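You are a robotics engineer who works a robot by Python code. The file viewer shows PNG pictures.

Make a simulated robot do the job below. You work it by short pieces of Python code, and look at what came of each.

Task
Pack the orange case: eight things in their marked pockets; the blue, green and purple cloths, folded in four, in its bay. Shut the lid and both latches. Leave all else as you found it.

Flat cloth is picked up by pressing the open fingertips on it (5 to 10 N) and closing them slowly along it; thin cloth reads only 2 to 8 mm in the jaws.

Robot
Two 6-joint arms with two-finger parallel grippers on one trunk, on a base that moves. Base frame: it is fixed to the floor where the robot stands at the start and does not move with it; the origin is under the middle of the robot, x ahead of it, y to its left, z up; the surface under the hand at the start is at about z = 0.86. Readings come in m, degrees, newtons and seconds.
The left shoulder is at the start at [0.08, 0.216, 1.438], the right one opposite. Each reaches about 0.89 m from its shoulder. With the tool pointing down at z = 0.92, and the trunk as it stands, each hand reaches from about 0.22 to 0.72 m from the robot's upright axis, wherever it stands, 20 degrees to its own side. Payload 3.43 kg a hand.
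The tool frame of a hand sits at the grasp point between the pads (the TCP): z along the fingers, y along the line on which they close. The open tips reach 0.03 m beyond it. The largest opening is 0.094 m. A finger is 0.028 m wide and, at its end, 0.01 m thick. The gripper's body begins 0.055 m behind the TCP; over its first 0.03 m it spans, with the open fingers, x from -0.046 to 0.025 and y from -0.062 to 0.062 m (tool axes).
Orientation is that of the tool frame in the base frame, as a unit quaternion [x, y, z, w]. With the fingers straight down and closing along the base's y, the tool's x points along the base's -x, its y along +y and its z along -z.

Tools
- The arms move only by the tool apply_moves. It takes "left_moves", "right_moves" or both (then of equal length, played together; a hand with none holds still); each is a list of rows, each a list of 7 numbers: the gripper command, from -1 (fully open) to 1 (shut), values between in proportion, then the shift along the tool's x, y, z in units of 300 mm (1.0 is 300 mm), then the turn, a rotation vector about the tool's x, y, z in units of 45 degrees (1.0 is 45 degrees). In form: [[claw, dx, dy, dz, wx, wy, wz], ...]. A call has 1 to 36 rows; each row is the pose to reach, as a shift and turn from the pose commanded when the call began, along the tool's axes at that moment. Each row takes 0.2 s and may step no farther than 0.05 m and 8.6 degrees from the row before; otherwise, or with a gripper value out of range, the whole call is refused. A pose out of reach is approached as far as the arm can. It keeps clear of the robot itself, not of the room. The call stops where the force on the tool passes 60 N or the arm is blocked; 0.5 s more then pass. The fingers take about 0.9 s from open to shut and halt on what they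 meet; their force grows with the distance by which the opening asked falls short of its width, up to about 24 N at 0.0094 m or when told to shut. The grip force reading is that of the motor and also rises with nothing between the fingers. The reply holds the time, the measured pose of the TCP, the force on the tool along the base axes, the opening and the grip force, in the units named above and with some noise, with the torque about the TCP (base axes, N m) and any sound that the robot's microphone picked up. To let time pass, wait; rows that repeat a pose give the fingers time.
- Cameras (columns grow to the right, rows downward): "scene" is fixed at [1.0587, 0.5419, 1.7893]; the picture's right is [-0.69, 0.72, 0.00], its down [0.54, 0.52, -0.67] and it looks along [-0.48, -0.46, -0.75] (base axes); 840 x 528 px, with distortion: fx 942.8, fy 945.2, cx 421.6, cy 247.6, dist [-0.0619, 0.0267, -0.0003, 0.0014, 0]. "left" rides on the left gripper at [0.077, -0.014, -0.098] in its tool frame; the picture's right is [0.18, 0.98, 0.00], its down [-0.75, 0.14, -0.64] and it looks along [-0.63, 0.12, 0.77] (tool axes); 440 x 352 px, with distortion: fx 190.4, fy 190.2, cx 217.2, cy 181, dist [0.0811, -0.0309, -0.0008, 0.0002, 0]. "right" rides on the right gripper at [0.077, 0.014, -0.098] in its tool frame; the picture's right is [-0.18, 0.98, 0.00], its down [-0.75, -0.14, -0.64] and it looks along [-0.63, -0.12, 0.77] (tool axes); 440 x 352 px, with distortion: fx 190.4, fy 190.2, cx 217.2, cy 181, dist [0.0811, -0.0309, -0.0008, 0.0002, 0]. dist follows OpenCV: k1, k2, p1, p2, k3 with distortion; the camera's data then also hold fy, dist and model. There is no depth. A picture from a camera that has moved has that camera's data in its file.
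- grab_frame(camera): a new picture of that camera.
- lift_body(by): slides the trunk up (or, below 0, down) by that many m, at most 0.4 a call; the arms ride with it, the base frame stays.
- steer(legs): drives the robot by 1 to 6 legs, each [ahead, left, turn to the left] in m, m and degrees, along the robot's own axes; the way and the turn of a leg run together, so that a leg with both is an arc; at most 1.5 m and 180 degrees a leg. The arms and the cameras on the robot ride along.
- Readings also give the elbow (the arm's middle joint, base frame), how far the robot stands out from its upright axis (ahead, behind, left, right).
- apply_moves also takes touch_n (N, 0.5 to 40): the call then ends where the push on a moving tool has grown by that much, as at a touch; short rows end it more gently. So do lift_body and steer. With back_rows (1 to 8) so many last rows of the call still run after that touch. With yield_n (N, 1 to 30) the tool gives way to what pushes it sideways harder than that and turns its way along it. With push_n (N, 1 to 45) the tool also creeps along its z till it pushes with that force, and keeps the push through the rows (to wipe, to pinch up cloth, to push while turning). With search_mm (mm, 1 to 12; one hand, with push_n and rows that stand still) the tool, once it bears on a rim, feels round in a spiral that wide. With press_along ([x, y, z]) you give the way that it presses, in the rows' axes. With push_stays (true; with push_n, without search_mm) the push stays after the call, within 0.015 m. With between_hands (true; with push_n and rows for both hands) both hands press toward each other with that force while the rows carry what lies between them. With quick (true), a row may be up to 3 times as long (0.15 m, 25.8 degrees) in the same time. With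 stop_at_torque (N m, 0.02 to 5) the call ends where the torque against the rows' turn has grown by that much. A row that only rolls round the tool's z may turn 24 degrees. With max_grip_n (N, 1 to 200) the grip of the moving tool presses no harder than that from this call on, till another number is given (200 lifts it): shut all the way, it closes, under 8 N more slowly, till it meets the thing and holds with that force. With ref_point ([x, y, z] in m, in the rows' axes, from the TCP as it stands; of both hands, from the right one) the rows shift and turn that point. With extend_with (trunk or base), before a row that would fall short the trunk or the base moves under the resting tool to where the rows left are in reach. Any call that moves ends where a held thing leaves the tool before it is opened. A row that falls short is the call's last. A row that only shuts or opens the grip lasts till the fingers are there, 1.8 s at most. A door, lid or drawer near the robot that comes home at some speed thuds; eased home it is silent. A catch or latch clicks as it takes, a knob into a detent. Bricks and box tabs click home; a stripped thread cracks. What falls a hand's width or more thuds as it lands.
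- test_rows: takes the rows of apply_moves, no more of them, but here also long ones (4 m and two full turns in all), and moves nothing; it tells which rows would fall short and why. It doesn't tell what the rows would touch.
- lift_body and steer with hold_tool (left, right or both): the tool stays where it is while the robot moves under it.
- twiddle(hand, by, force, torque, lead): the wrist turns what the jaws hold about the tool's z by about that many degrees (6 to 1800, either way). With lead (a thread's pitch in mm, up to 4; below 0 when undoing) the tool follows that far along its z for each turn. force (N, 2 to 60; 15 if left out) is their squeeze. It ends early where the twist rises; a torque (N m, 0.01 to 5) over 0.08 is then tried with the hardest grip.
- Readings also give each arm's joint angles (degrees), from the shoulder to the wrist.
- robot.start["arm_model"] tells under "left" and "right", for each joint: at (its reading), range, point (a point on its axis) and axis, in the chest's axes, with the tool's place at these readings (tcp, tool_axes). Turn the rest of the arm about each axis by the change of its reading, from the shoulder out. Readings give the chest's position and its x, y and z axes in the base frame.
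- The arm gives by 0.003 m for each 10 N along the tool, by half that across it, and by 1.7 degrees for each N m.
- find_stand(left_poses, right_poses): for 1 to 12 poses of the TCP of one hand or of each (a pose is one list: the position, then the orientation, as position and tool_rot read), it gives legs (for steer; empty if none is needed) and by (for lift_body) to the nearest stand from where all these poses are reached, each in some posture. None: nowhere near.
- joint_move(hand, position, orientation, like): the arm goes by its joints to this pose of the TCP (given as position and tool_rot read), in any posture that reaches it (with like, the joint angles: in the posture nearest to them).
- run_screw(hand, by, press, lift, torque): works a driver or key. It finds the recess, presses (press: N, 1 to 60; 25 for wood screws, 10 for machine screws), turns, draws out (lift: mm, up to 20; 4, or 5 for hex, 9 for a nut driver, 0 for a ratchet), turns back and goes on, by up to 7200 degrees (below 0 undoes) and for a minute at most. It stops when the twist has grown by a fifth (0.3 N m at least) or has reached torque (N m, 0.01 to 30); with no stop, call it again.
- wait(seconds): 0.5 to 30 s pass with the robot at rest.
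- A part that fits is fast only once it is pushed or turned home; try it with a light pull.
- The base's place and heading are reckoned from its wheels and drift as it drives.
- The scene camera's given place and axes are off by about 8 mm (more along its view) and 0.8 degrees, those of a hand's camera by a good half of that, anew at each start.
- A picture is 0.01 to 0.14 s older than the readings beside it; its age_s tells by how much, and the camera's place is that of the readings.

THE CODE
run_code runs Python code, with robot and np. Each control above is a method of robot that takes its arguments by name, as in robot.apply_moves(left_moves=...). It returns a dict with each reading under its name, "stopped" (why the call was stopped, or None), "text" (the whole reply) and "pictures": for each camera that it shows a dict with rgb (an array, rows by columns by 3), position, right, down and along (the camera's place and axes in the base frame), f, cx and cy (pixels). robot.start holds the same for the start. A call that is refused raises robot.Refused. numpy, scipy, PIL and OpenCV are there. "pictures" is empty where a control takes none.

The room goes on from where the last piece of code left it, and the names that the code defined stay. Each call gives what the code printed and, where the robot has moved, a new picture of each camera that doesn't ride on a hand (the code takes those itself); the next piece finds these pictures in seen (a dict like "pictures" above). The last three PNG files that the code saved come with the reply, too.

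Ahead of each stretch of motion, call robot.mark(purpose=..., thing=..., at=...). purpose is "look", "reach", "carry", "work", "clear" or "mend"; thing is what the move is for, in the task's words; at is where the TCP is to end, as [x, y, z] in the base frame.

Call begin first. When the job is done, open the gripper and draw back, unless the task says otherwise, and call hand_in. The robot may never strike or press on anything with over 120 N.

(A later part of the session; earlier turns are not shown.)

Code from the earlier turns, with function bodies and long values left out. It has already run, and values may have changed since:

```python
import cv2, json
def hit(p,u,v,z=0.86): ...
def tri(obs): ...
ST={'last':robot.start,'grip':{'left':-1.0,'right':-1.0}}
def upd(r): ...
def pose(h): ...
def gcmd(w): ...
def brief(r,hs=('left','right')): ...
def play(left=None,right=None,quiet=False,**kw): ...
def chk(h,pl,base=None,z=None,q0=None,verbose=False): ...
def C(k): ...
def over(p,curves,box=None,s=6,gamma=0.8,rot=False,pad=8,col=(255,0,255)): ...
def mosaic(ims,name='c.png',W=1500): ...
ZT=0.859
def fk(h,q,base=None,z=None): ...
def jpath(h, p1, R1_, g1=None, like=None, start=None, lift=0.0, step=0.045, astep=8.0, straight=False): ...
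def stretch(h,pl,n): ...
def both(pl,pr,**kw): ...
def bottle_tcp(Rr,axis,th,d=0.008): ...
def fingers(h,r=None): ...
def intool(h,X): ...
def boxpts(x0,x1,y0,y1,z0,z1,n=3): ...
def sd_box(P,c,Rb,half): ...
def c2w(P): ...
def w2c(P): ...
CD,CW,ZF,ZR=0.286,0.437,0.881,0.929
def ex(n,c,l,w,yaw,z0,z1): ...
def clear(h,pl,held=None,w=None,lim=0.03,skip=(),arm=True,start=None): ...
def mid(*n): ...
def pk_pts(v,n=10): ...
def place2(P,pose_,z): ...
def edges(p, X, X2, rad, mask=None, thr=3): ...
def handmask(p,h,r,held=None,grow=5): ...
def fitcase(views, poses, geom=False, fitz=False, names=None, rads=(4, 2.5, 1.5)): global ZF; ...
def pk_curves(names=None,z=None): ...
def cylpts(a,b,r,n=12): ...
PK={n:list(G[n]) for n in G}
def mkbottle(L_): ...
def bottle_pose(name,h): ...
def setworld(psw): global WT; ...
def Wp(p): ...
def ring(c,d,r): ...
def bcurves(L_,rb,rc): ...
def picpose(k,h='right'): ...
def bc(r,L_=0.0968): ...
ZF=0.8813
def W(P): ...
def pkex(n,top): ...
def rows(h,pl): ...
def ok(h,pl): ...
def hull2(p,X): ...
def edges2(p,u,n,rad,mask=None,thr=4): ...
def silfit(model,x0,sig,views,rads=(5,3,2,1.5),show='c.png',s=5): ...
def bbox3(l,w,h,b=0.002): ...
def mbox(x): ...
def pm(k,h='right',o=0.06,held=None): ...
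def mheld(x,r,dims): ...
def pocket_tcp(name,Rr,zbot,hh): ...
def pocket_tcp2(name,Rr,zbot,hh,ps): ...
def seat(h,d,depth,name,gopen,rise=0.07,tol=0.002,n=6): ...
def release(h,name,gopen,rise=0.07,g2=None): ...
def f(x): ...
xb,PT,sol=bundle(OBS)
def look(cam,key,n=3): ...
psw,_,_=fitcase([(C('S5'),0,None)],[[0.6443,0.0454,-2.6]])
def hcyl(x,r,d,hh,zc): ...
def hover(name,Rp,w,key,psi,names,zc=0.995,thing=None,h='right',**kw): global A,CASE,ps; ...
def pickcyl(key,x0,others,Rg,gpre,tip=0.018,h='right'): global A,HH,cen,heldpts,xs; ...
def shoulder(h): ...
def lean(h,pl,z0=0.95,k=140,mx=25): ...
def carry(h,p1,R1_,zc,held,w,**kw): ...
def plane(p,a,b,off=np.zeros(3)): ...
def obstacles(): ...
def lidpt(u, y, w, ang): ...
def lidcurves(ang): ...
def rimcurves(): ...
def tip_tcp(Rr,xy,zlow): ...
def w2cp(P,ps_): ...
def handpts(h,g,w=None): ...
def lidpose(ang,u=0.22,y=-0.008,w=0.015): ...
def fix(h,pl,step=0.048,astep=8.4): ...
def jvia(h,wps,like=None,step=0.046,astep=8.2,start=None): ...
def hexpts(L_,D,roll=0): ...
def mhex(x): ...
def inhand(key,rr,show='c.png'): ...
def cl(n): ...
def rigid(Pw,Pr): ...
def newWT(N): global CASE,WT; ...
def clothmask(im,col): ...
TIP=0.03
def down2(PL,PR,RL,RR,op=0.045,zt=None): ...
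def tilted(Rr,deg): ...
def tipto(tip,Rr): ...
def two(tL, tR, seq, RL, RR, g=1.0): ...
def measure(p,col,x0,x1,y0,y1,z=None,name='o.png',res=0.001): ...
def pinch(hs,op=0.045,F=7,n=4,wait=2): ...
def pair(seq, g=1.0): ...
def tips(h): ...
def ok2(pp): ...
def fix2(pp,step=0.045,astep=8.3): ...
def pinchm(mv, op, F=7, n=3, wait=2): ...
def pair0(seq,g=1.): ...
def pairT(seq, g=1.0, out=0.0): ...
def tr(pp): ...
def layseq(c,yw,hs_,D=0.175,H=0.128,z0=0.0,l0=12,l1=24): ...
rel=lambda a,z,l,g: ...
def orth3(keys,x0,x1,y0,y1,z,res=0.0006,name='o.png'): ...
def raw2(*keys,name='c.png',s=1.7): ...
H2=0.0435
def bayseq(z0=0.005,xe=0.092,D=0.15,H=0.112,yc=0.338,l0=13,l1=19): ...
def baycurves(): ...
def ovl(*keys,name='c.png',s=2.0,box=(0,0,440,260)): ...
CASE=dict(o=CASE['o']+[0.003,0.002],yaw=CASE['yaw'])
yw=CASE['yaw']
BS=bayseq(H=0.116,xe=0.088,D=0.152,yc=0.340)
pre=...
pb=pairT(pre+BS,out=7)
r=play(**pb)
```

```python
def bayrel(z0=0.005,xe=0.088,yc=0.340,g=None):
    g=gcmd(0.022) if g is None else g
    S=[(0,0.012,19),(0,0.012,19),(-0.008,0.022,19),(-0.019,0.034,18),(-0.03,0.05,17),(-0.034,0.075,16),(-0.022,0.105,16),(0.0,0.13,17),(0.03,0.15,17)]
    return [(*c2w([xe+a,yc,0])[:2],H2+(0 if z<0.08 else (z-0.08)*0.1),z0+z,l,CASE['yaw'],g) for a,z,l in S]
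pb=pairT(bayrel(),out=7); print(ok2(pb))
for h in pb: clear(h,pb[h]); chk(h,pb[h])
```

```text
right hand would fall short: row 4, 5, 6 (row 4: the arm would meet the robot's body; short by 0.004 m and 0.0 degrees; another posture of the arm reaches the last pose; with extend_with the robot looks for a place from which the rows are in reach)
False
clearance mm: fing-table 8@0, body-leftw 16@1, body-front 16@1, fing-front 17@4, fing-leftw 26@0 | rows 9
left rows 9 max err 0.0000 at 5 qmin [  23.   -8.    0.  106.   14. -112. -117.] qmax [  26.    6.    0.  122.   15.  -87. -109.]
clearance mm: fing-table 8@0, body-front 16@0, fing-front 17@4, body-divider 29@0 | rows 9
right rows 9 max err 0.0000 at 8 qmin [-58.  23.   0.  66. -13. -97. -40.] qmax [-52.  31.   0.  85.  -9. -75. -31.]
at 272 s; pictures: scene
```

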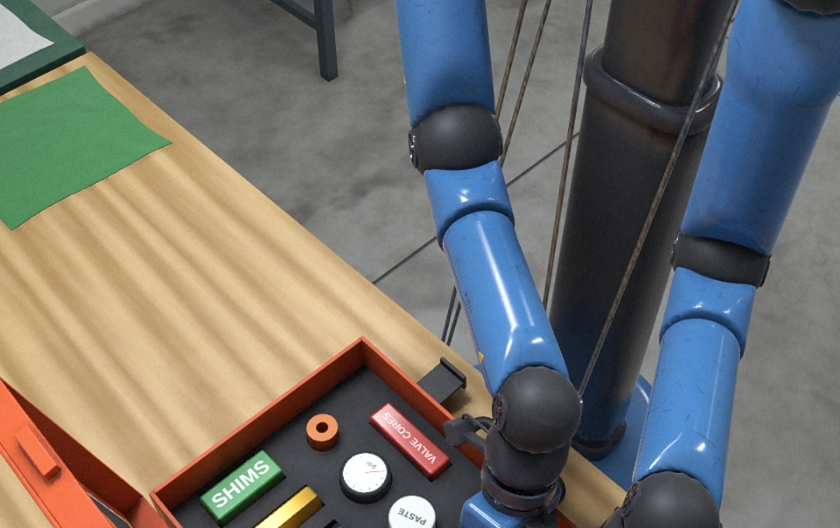

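```python
def bayrel(z0=0.005,xe=0.088,yc=0.340,g=None):
    g=gcmd(0.022) if g is None else g
    S=[(0,0.012,19),(0,0.012,19),(-0.008,0.022,17),(-0.018,0.034,14),(-0.027,0.05,12),(-0.028,0.075,12),(-0.016,0.105,15),(0.006,0.13,17),(0.036,0.15,17)]
    return [(*c2w([xe+a,yc,0])[:2],H2+(0 if z<0.08 else (z-0.08)*0.1),z0+z,l,CASE['yaw'],g) for a,z,l in S]
pb=pairT(bayrel(),out=7); assert ok2(pb)
for h in pb: clear(h,pb[h])
robot.mark(purpose='clear',thing='blue cloth',at=[float(x) for x in pb['right'][-1][0]])
r=play(**pb)
a=look('left','L208',3); b=look('right','R208',3); raw2('L208','R208'); orth3(['L208','R208'],0.64,0.98,0.24,0.50,0.870,res=0.0005)
```

```text
clearance mm: fing-table 8@0, body-leftw 16@1, body-front 16@1, fing-front 22@4, fing-leftw 26@0 | rows 9
clearance mm: fing-table 8@0, body-front 16@0, fing-front 22@4, body-divider 29@0 | rows 9
t=274.5 stopped=None
 left p=[0.7931, 0.4285, 1.0418] q=[0.724, 0.672, 0.058, 0.147] F=[0.7, 0.6, -1.1] open=0.0218 gf=0.0 j=[22.1, 7.1, 0.0, 118.2, 14.2, -112.0, -108.6]
 right p=[0.789, 0.3222, 1.0418] q=[-0.686, 0.711, -0.066, 0.14] F=[-0.5, -1.2, -3.0] open=0.0218 gf=0.0 j=[-51.2, 31.8, 0.0, 80.6, -9.2, -97.0, -40.1]
  >left joints allow a turn about the tool's z of: [60.0, -280.0]
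  >right joints allow a turn about the tool's z of: [210.0, -130.0]
at 275 s; pictures: scene, c.png, o.png
```

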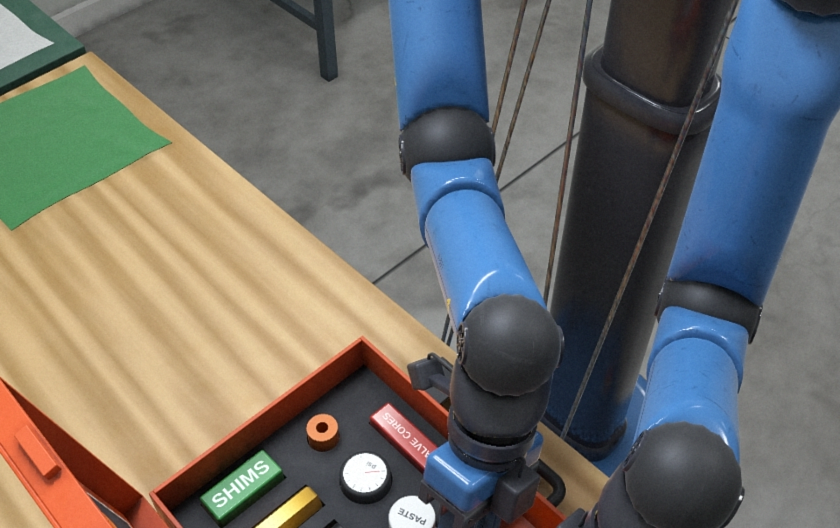

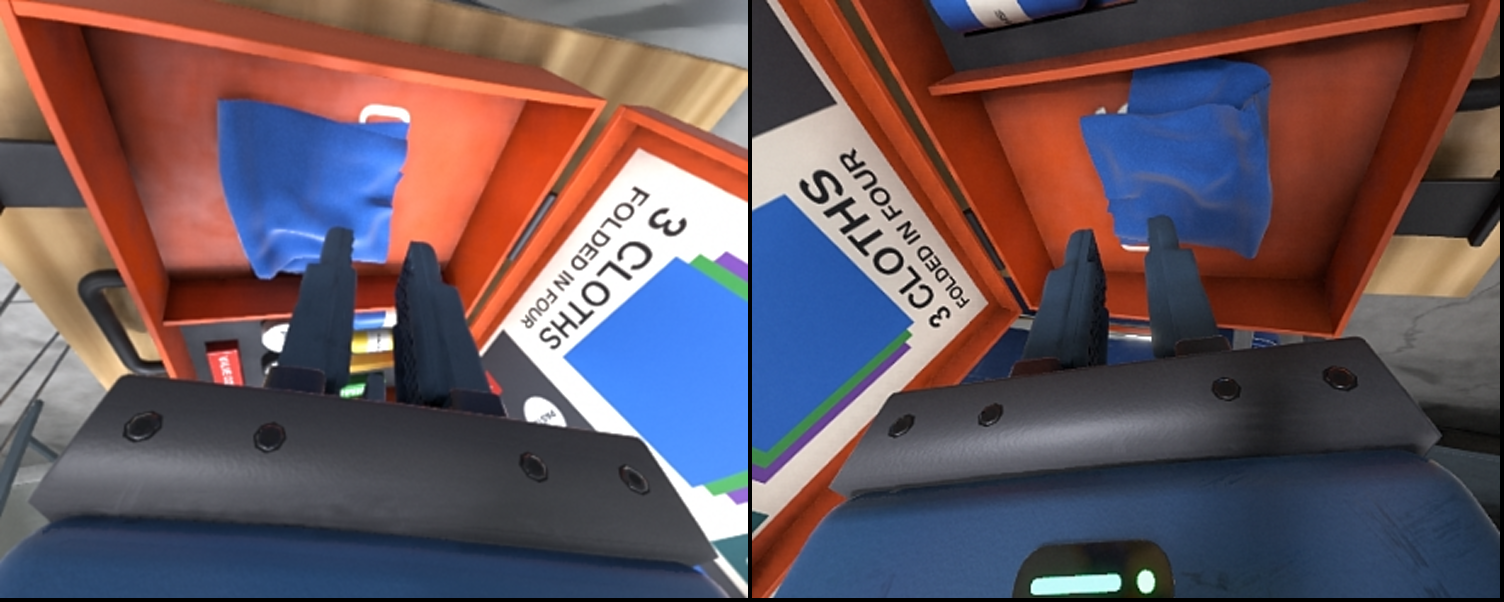

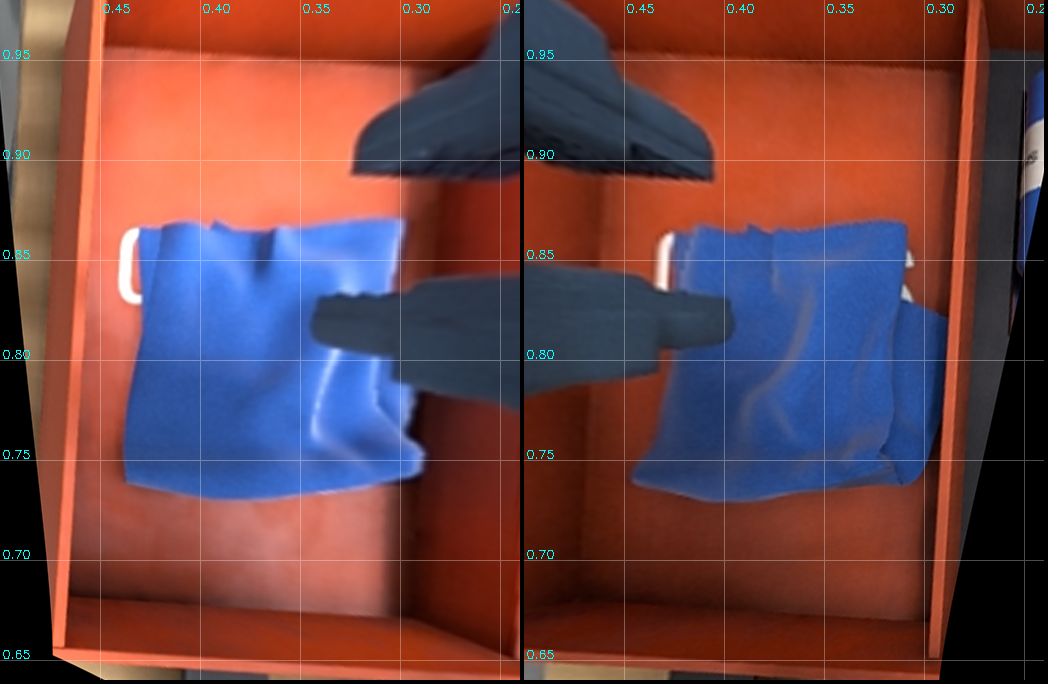

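```python
a=look('left','L209',8); b=look('right','R209',8)
def zoom(k,box,s=6,gamma=0.75):
    im=C(k)['rgb'][box[1]:box[3],box[0]:box[2]]; im=cv2.resize(im,None,fx=s,fy=s,interpolation=cv2.INTER_CUBIC); return (255*(im/255.)**gamma).astype(np.uint8)
mosaic([zoom('L209',(120,48,255,172),6.5,1.2),zoom('R209',(183,25,318,158),6.5,0.7)],'c.png',W=1900)
```

```text
at 275 s; pictures: c.png
```

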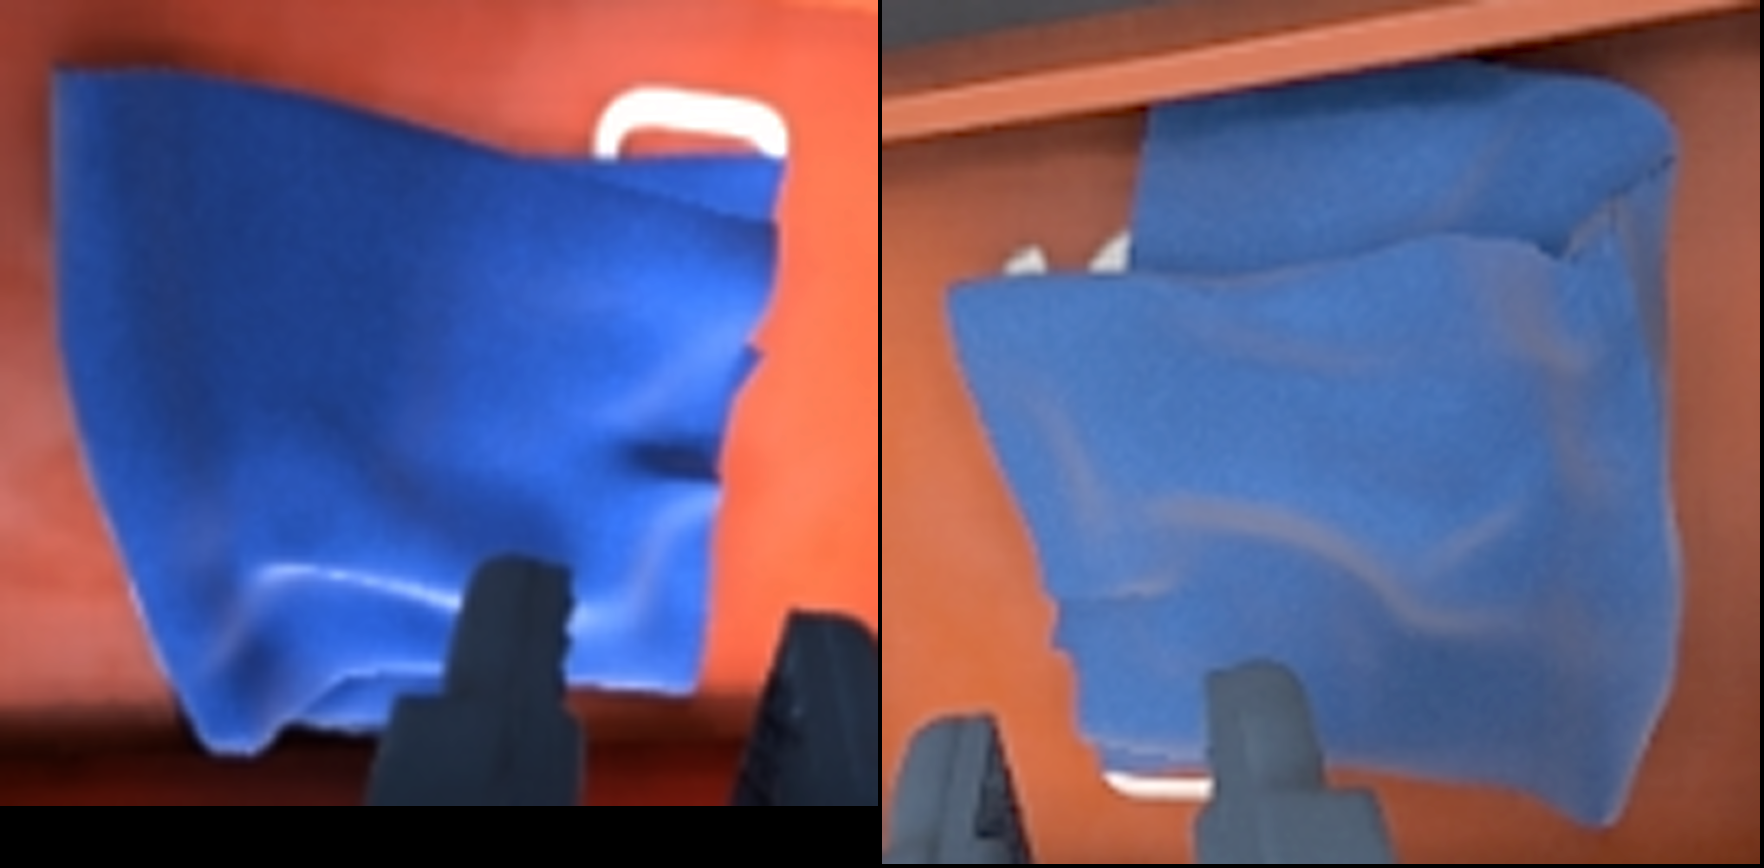

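```python
Lp=lambda u,v:(C('L209'),120+(u+.5)/6.5-.5,48+(v+.5)/6.5-.5); Rp=lambda u,v:(C('R209'),183+(u-882+.5)/6.5-.5,25+(v+.5)/6.5-.5)
for n,l,r_ in (('top far right',(695,690),(948,290)),('fold left',(52,70),(1608,825)),('peek corner',(762,350),(1050,645)),('2nd corner',(784,158),(1103,772)),('top corner',(776,222),(1080,738)),('fold right',(240,755),(1672,130))):
    X,e=tri([Lp(*l),Rp(*r_)]); print(n,np.round(w2c(X),4),np.round(e,4))
```

```text
top far right [0.1942 0.2773 0.8785] [0.0015 0.0015]
fold left [0.0615 0.4025 0.8781] [0.0002 0.0002]
peek corner [0.1961 0.3609 0.8639] [0.0006 0.0006]
2nd corner [0.1894 0.3988 0.865 ] [0.0009 0.0009]
top corner [0.1923 0.3872 0.8652] [0.0003 0.0003]
fold right [0.0745 0.2662 0.8861] [0.0062 0.0062]
at 275 s; pictures: none, as the robot has not moved
```

```python
robot.mark(purpose='reach',thing='green cloth',at=[0.70,-0.26,1.04])
r=upd(robot.steer(legs=[[-0.088,-0.575,0]])); brief(r); print(r['robot x, y, heading'],r['chest position'])
a=look('left','L210',3); b=look('right','R210',3); s=look('scene','S210',3); raw2('L210','R210'); orth3(['L210','R210','S210'],0.5,1.2,-0.85,-0.35,ZT+0.001,res=0.001)
```

```text
t=278.6 stopped=None
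 left p=[0.6962, -0.1615, 1.0421] q=[0.725, 0.671, 0.058, 0.147] F=[-0.6, 0.7, -1.5] open=0.0218 gf=0.0 j=[22.2, 7.2, 0.0, 118.1, 14.2, -112.0, -108.6]
 right p=[0.6911, -0.2681, 1.0417] q=[-0.685, 0.711, -0.066, 0.143] F=[-1.7, -1.4, 0.2] open=0.0218 gf=0.0 j=[-51.3, 31.6, 0.0, 80.9, -9.4, -96.7, -40.0]
[0.2159, -0.4771, -1.0] [0.2162, -0.4783, 1.4386]
at 279 s; pictures: scene, c.png, o.png
```

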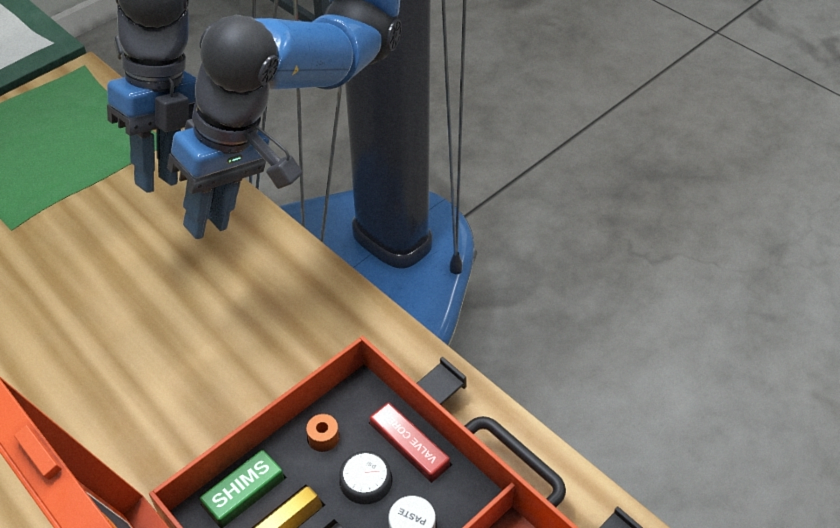

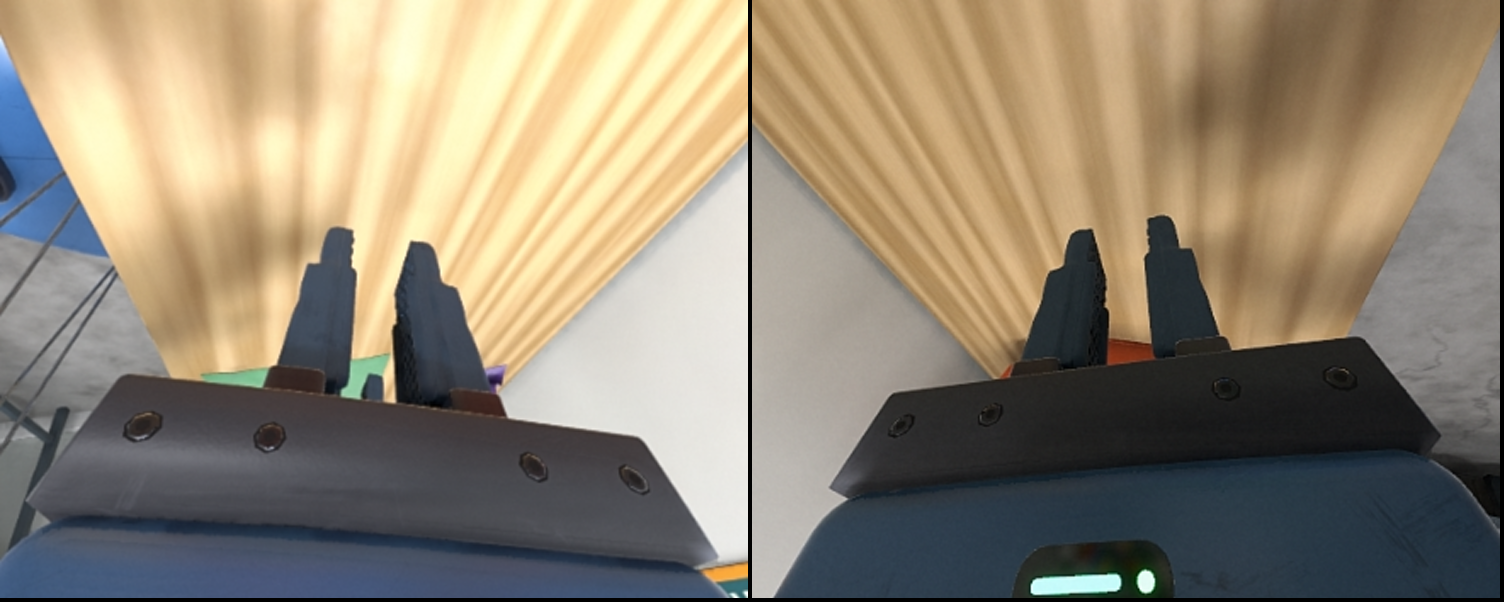

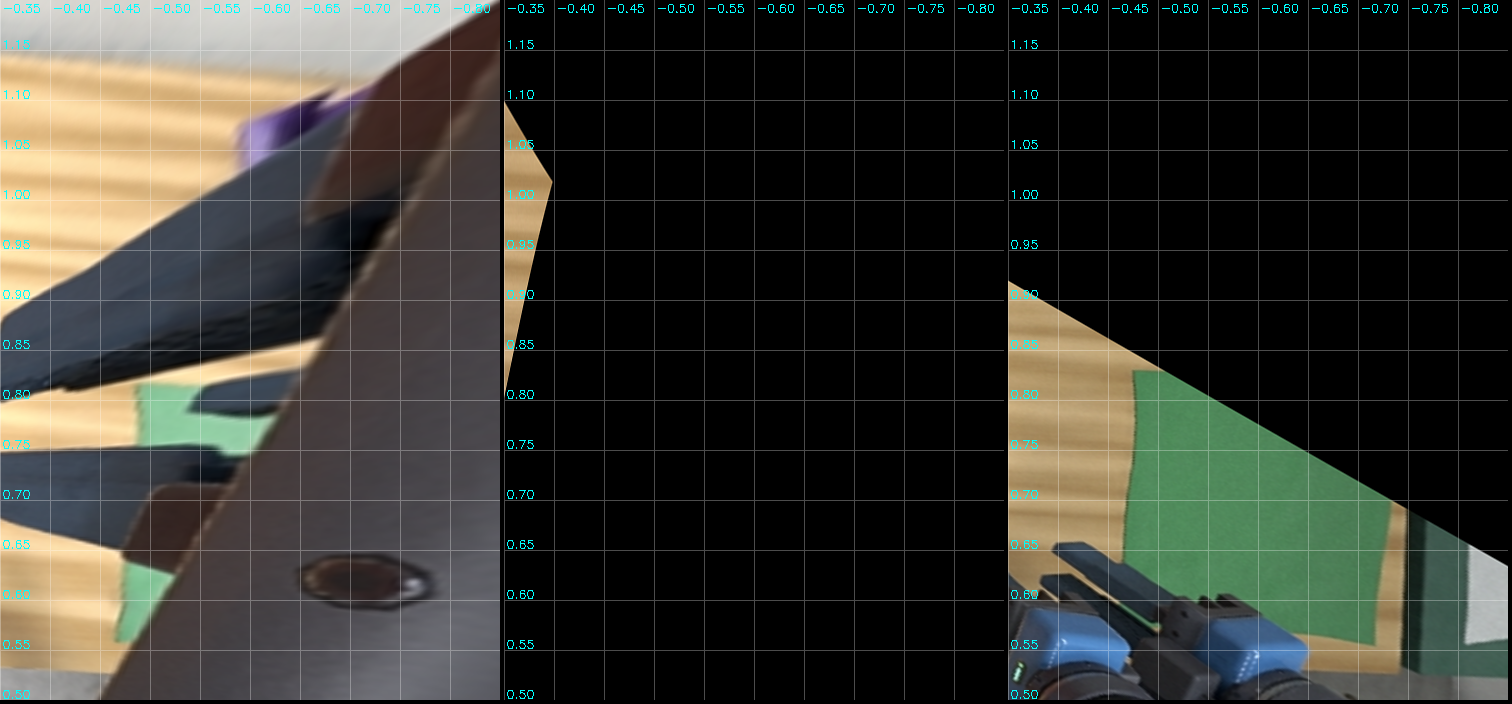

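```python
def curpair():
    tl=pose('left')[0]+pose('left')[1].apply([0,0,TIP]); tr_=pose('right')[0]+pose('right')[1].apply([0,0,TIP]); m=(tl+tr_)/2; d=tl-tr_
    yw=np.degrees(np.arctan2(d[1],d[0]))-90; f=np.array([np.cos(np.radians(yw)),np.sin(np.radians(yw)),0]); l=np.array([-f[1],f[0],0])
    zl=pose('left')[1].apply([0,0,1]); zr=pose('right')[1].apply([0,0,1]); z=zl+zr
    return np.array([m[0],m[1],np.linalg.norm(d[:2])/2,m[2]-ZT,np.degrees(np.arctan2(z@f,-z[2])),yw,ST['grip']['left'],np.degrees(np.arcsin((zr-zl)@l/2))])
def glide(s0,s1,N,bump=0.,ease=0.5):
    out=[]
    for i in range(1,N+1):
        u=i/N; e=ease*(0.5-0.5*np.cos(np.pi*u))+(1-ease)*u; s=s0+(s1-s0)*e; s[3]+=bump*np.sin(np.pi*u); out.append(tuple(s))
    return out
s0=curpair(); print(s0)
g45=gcmd(0.045)
seq=glide(s0,np.array([0.681,-0.607,0.086,0.05,2,-3.8,g45,0]),11,ease=0.4)
pp=pairT(seq); assert ok2(pp); chk('left',pp['left']); chk('right',pp['right'])
robot.mark(purpose='reach',thing='green cloth',at=[float(x) for x in pp['right'][-1][0]])
r=play(**pp)
a=look('left','L211',3); b=look('right','R211',3); raw2('L211','R211'); orth3(['L211','R211'],0.5,0.9,-0.80,-0.40,ZT+0.001,res=0.0005)
```

```text
[ 0.7019 -0.2157  0.0502  0.1543 16.8512 -3.2431  0.5319  6.8405]
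left rows 11 max err 0.0000 at 5 qmin [ -33.    3.    0.   87.   -1. -111. -106.] qmax [  18.   17.    0.  119.   12. -102.  -60.]
right rows 11 max err 0.0000 at 3 qmin [ -49.    4.    0.   85.   -8. -107.  -86.] qmax [ -2.  28.   0. 107.  -0. -99. -42.]
t=282.9 stopped=None
 left p=[0.6854, -0.52, 0.9394] q=[0.731, 0.682, 0.013, 0.014] F=[-0.2, 0.5, -1.8] open=0.0452 gf=0.1 j=[-33.1, 16.6, 0.0, 87.7, -1.1, -102.4, -60.1]
 right p=[0.6749, -0.692, 0.94] q=[-0.684, 0.729, -0.015, 0.012] F=[-0.4, -1.6, -0.7] open=0.046 gf=0.1 j=[-1.7, 3.9, 0.0, 104.5, -0.4, -106.3, -85.8]
  >left joints allow a turn about the tool's z of: [110.0, -230.0]
  >right joints allow a turn about the tool's z of: [250.0, -80.0]
at 283 s; pictures: scene, c.png, o.png
```

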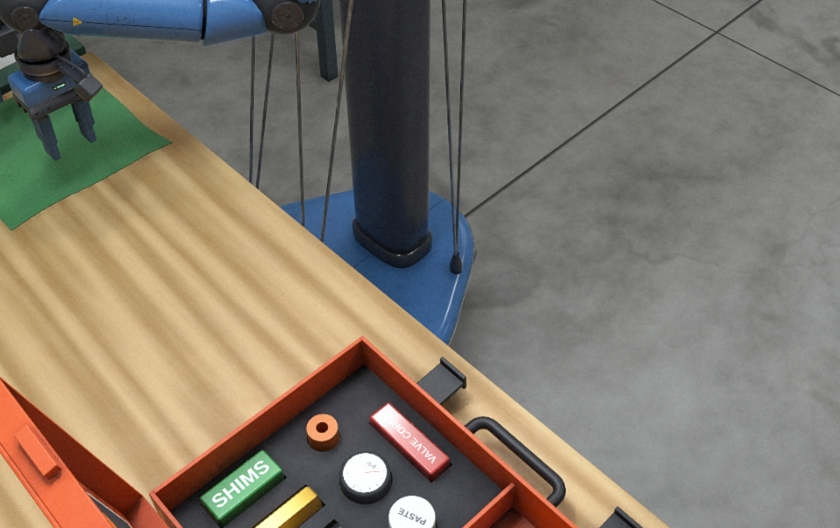

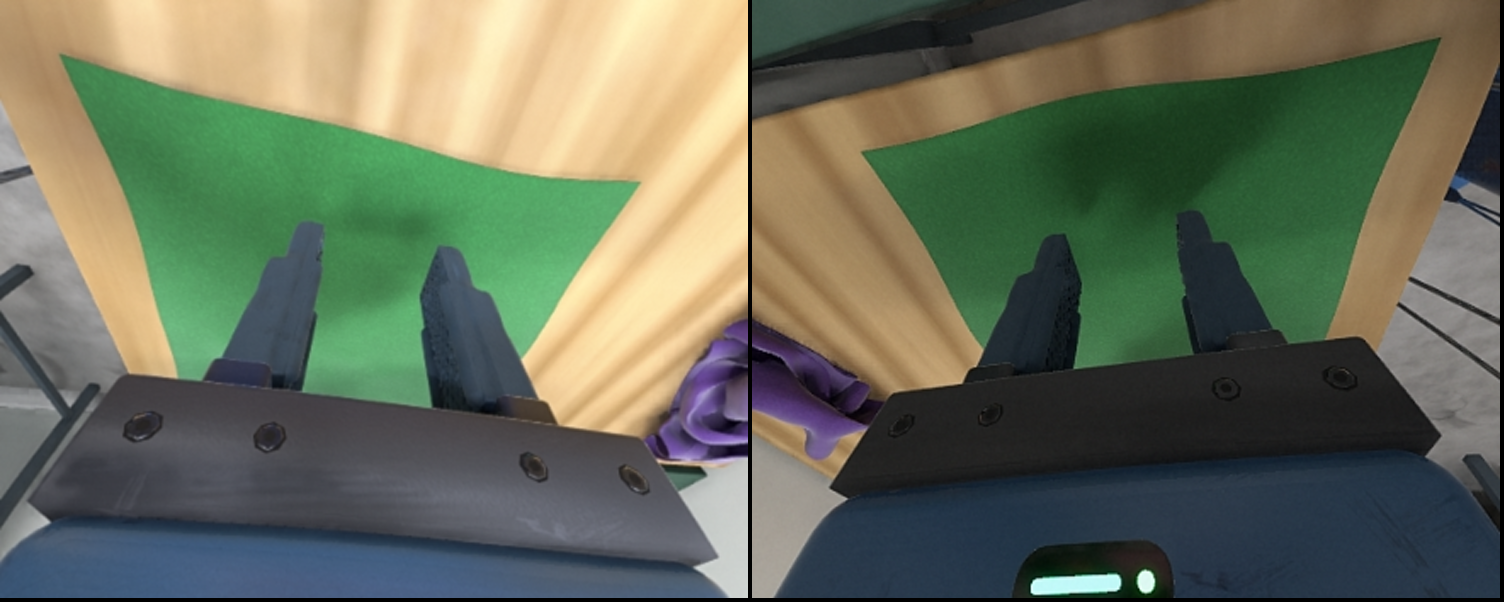

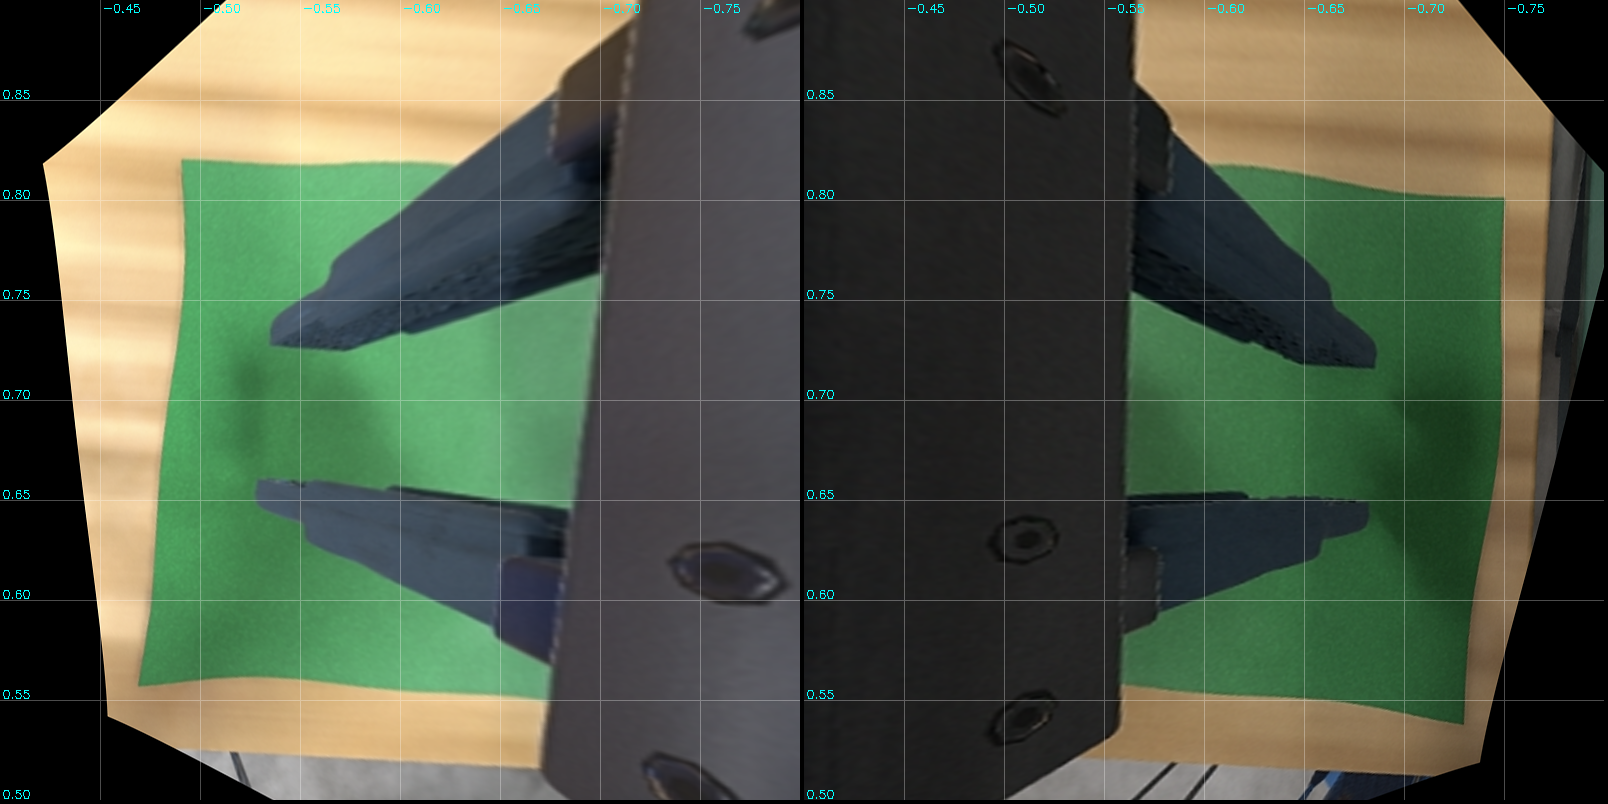

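```python
cs=[hit(C('L211'),61/1.7,54/1.7,ZT+.001),hit(C('L211'),640/1.7,182/1.7,ZT+.001),hit(C('R211'),(861-752)/1.7,152/1.7,ZT+.001),hit(C('R211'),(1440-752)/1.7,37/1.7,ZT+.001)]
print(np.round(cs,4)); newWT(rigid([PT[k] for k in ('tgNL','tgFL','tgFR','tgNR')],cs))
m1=np.array([0.6815,-0.6145]); y1=-4.7; H1=0.087
pp=pairT([(*m1,H1,0.022,0,y1,g45),(*m1,H1,0.005,0,y1,g45)]); assert ok2(pp)
robot.mark(purpose='reach',thing='green cloth',at=[float(x) for x in pp['right'][-1][0]])
r=play(**pp,quiet=True)
robot.mark(purpose='work',thing='green cloth',at=[float(x) for x in pp['right'][-1][0]])
r=pinch(('left','right'),op=0.045,F=7,n=4,wait=2)
a=look('left','L212',2); b=look('right','R212',2); raw2('L212','R212'); print(curpair())
```

```text
[[ 0.558  -0.469   0.86  ]
 [ 0.8206 -0.4909  0.86  ]
 [ 0.8011 -0.7497  0.86  ]
 [ 0.538  -0.7295  0.86  ]]
yaw -1.4440666035195293 t [ 0.0089 -0.0003  0.    ] res [[0.5, 0.1], [-1.3, -0.9], [-1.3, 0.4], [2.1, 0.4]]
{'o': array([0.6541, 0.029 ]), 'yaw': np.float64(-4.050736998213712)}
t=290.9 stopped=None
 left p=[0.6882, -0.5289, 0.8914] q=[0.734, 0.679, 0.001, 0.002] F=[0.0, 0.3, 6.8] open=0.0031 gf=3.5 j=[-33.3, 18.7, 0.0, 75.9, 0.0, -94.5, -60.1]
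 right p=[0.6752, -0.7, 0.8914] q=[-0.677, 0.736, -0.001, 0.001] F=[-1.7, -0.9, 6.6] open=0.0027 gf=4.3 j=[-0.2, 4.3, 0.0, 95.1, 0.0, -99.4, -86.1]
  >left joints allow a turn about the tool's z of: [110.0, -230.0]
  >right joints allow a turn about the tool's z of: [250.0, -80.0]
[ 0.6813 -0.6149  0.0862  0.0024  0.1724 -4.6537  1.      0.0851]
at 291 s; pictures: scene, c.png
```

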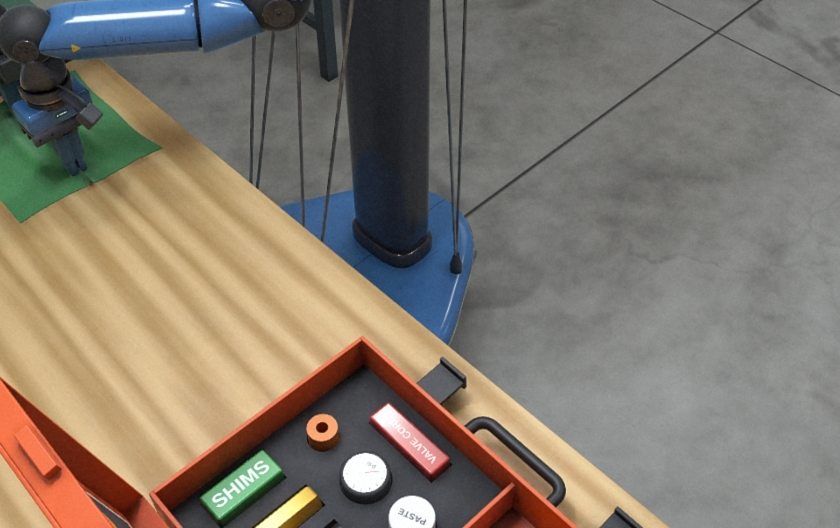

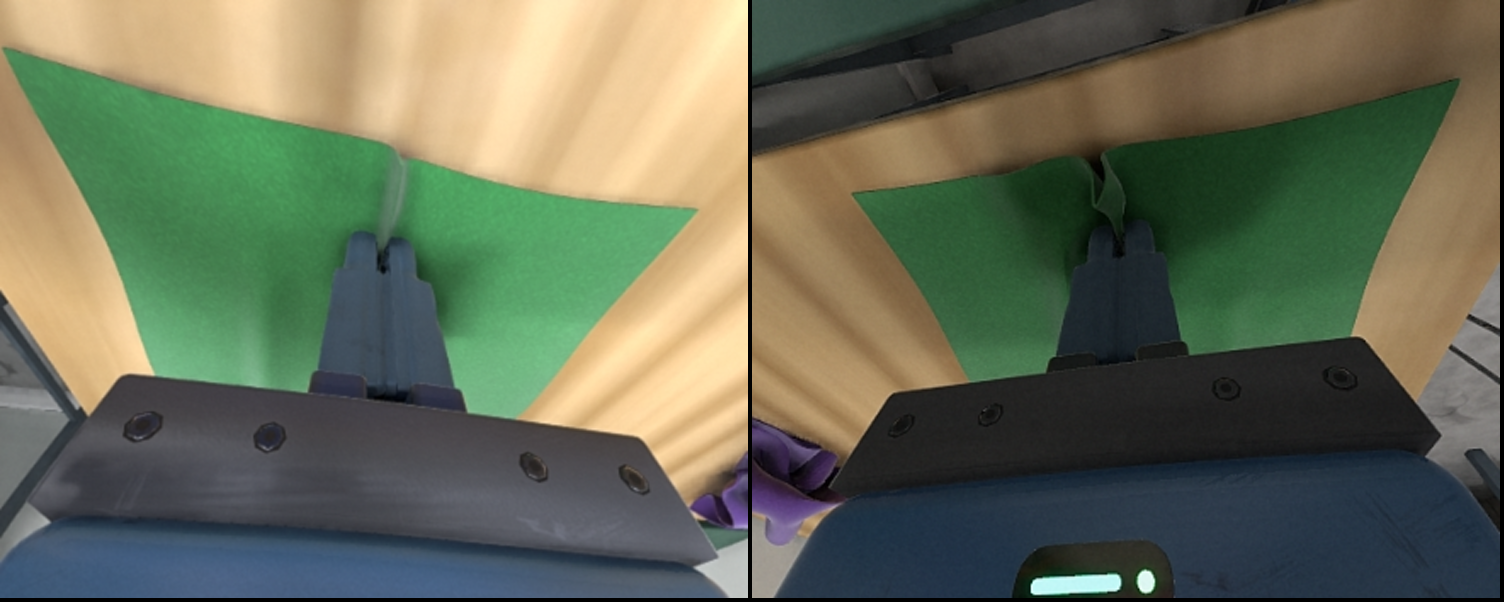

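```python
def fold1path(m1,y1,H1,cr,yw=45,D=0.175):
    L=layseq(cr,yw,H1,l0=14,D=D); f0=np.array([np.cos(np.radians(y1)),np.sin(np.radians(y1))])
    seq=[(*m1,H1,0.018,0,y1),(*m1,H1,0.045,1,y1),(*m1,H1,0.075,4,y1),(*(m1+0.002*f0),H1,0.103,8,y1),(*(m1+0.008*f0),H1,0.127,12,y1)]
    a=np.array(seq[-1]); b=np.array(L[0]); N=int(np.ceil(max(abs(b[5]-a[5])/6.0,np.linalg.norm(b[:2]-a[:2])/0.028)))
    f_=np.array([np.cos(np.radians(yw)),np.sin(np.radians(yw))])
    for i in range(1,N+1):
        u=i/N; e=0.6*(0.5-0.5*np.cos(np.pi*u))+0.4*u; s=a+(b-a)*e; s[3]=min(0.127+0.12*u,0.15) if u<0.8 else 0.15-0.006*(u-0.8)/0.2; s[4]=12+4*np.sin(np.pi*u*0.85); seq.append(tuple(s))
    return seq+L
cr=np.array([0.665,-0.515]); seq=fold1path(m1,y1,0.0865,cr); pp=pairT(seq); print(np.round(np.array(seq),3)); print(ok2(pp)); chk('left',pp['left']); chk('right',pp['right'])
```

```text
[[ 0.682 -0.614  0.086  0.018  0.    -4.7  ]
 [ 0.682 -0.614  0.086  0.045  1.    -4.7  ]
 [ 0.682 -0.614  0.086  0.075  4.    -4.7  ]
 [ 0.683 -0.615  0.086  0.103  8.    -4.7  ]
 [ 0.689 -0.615  0.086  0.127 12.    -4.7  ]
 [ 0.696 -0.601  0.086  0.14  13.169 -1.592]
 [ 0.705 -0.58   0.086  0.15  14.237  3.206]
 [ 0.718 -0.552  0.086  0.15  15.109  9.382]
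 [ 0.732 -0.52   0.086  0.15  15.709 16.456]
 [ 0.746 -0.487  0.086  0.15  15.985 23.844]
 [ 0.761 -0.455  0.086  0.15  15.913 30.918]
 [ 0.773 -0.427  0.086  0.15  15.498 37.094]
 [ 0.783 -0.405  0.086  0.147 14.779 41.892]
 [ 0.789 -0.391  0.086  0.144 13.816 45.   ]
 [ 0.789 -0.391  0.086  0.137 14.    45.   ]
 [ 0.776 -0.404  0.086  0.123 14.    45.   ]
 [ 0.764 -0.416  0.086  0.109 15.    45.   ]
 [ 0.75  -0.43   0.086  0.09  16.5   45.   ]
 [ 0.734 -0.446  0.086  0.069 18.2   45.   ]
 [ 0.718 -0.462  0.086  0.05  19.8   45.   ]
 [ 0.701 -0.479  0.086  0.033 21.5   45.   ]
 [ 0.685 -0.495  0.086  0.02  23.2   45.   ]
 [ 0.672 -0.508  0.086  0.013 24.    45.   ]
 [ 0.665 -0.515  0.086  0.012 24.    45.   ]]
True
left rows 24 max err 0.0000 at 13 qmin [ -46.   -1.    0.   78.  -24. -115.  -60.] qmax [-14.  19.   0. 112.   0. -97.  -1.]
right rows 24 max err 0.0000 at 9 qmin [ -22.    2.    0.   71.   -1. -111. -128.] qmax [ -0.  36.   0. 119.  15. -79. -86.]
at 291 s; pictures: scene
```

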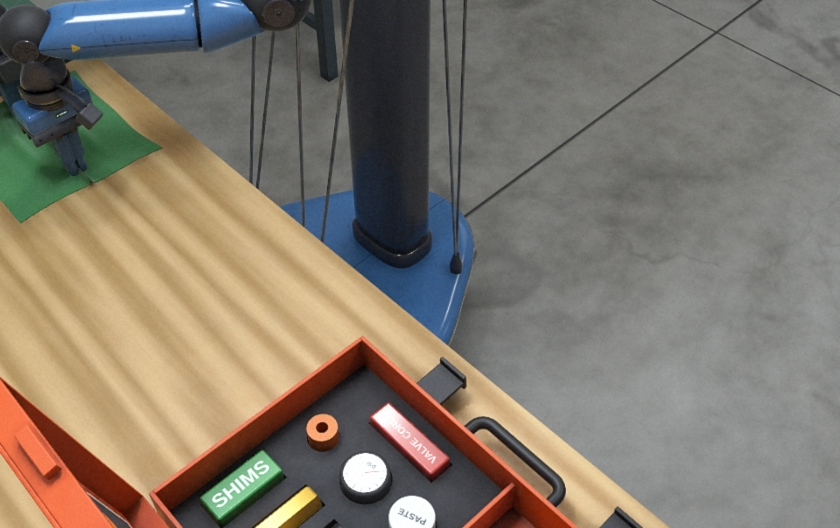

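```python
robot.mark(purpose='work',thing='green cloth',at=[float(x) for x in pp['right'][-1][0]])
r=play(**pp)
a=look('left','L213',2); b=look('right','R213',2); s=look('scene','S213',2); raw2('L213','R213'); orth3(['L213','R213','S213'],0.53,0.88,-0.66,-0.31,ZT+0.003,res=0.0006)
```

```text
t=296.2 stopped=None
 left p=[0.5963, -0.4613, 0.8951] q=[0.378, 0.903, 0.187, 0.078] F=[1.0, -0.8, -1.8] open=0.0023 gf=23.8 j=[-46.0, -1.2, 0.0, 99.2, -23.7, -98.0, -1.7]
 right p=[0.7184, -0.5843, 0.8944] q=[0.904, -0.374, 0.076, -0.192] F=[-0.1, 0.6, -2.1] open=0.0027 gf=3.7 j=[-8.9, 2.4, 0.0, 94.9, 14.7, -78.6, -127.7]
  >left joints allow a turn about the tool's z of: [170.0, -170.0]
  >right joints allow a turn about the tool's z of: [300.0, -40.0]
at 296 s; pictures: scene, c.png, o.png
```

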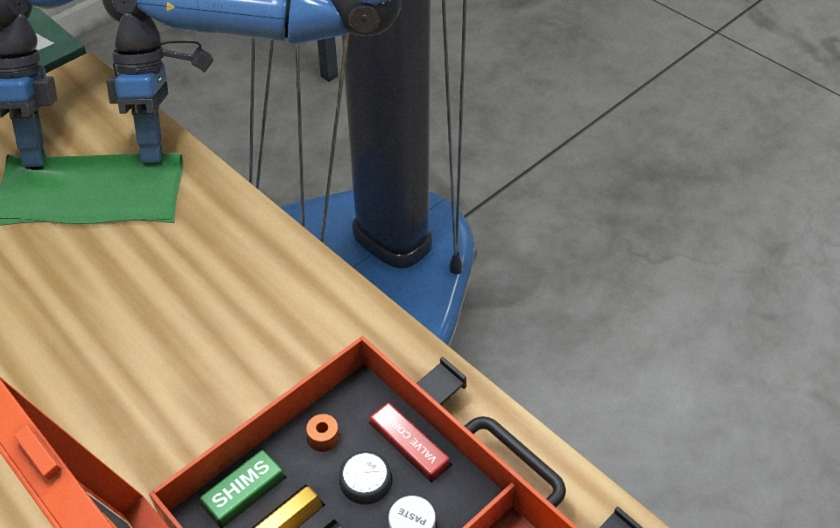

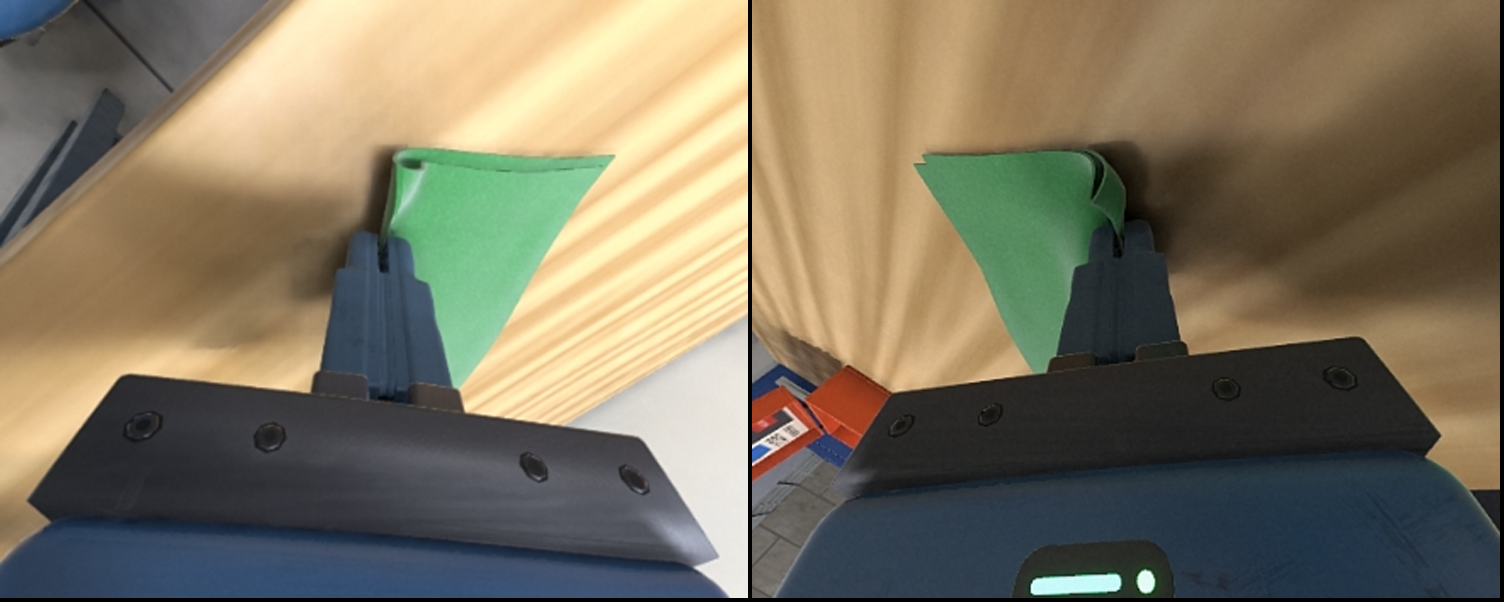

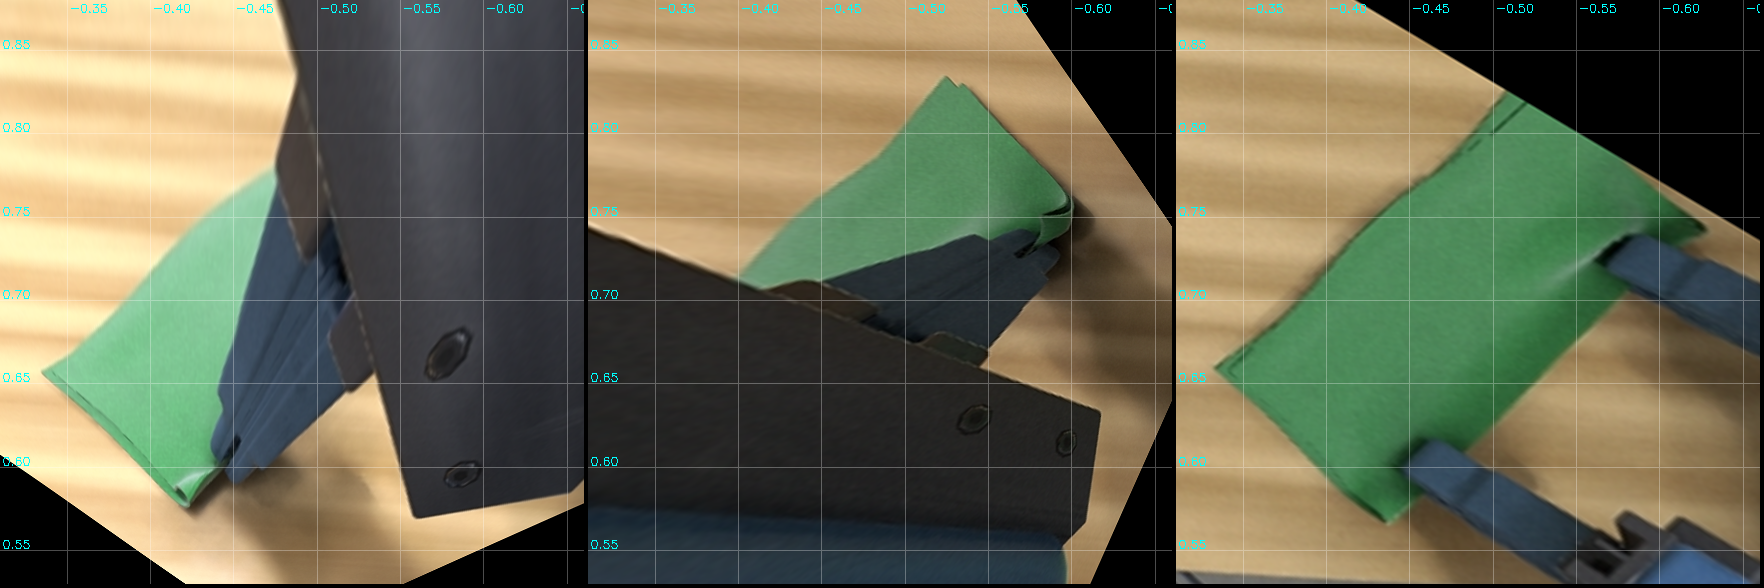

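```python
def swing2(cr,H1,c2,y2,op=0.06,yw=45):
    f_=np.array([np.cos(np.radians(yw)),np.sin(np.radians(yw))]); g24=gcmd(0.024)
    rel=lambda a,z,l:(*(cr+a*f_),H1,z,l,yw,g24,0)
    seq=[rel(0,0.012,24),rel(0,0.012,24),rel(-0.008,0.024,24),rel(-0.020,0.04,23),rel(-0.024,0.058,21)]
    s0=np.array(seq[-1]); s1=np.array([*c2,0.047,0.045,0,y2,gcmd(op),6]); N=13
    for i in range(1,N+1):
        u=i/N; s=s0+(s1-s0)*u; s[3]+=0.016*np.sin(np.pi*u**0.8); s[4]=21*max(0,1-u*1.1); s[2]=H1+(0.047-H1)*u**1.5; seq.append(tuple(s))
    return pairT(seq)
pp=swing2(cr,0.0865,np.array([0.698,-0.476]),-47); assert ok2(pp)
robot.mark(purpose='reach',thing='green cloth',at=[float(x) for x in pp['right'][-1][0]])
r=play(**pp)
a=look('left','L214',3); b=look('right','R214',3); s=look('scene','S214',2); raw2('L214','R214'); orth3(['L214','R214','S214'],0.53,0.88,-0.66,-0.31,ZT+0.003,res=0.0006)
```

```text
t=300.4 stopped=None
 left p=[0.7342, -0.4416, 0.9343] q=[0.929, 0.367, -0.047, 0.016] F=[-0.7, 0.1, -2.8] open=0.0601 gf=0.0 j=[-19.1, 20.3, 0.0, 81.2, 5.1, -104.2, -115.5]
 right p=[0.6627, -0.5093, 0.9336] q=[-0.364, 0.93, 0.015, 0.049] F=[-1.3, -1.5, -1.1] open=0.0597 gf=0.1 j=[-27.0, 6.6, 0.0, 99.9, 1.3, -100.7, -16.6]
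  >left joints allow a turn about the tool's z of: [50.0, -150.0]
  >right joints allow a turn about the tool's z of: [180.0, -150.0]
at 300 s; pictures: scene, c.png, o.png
```

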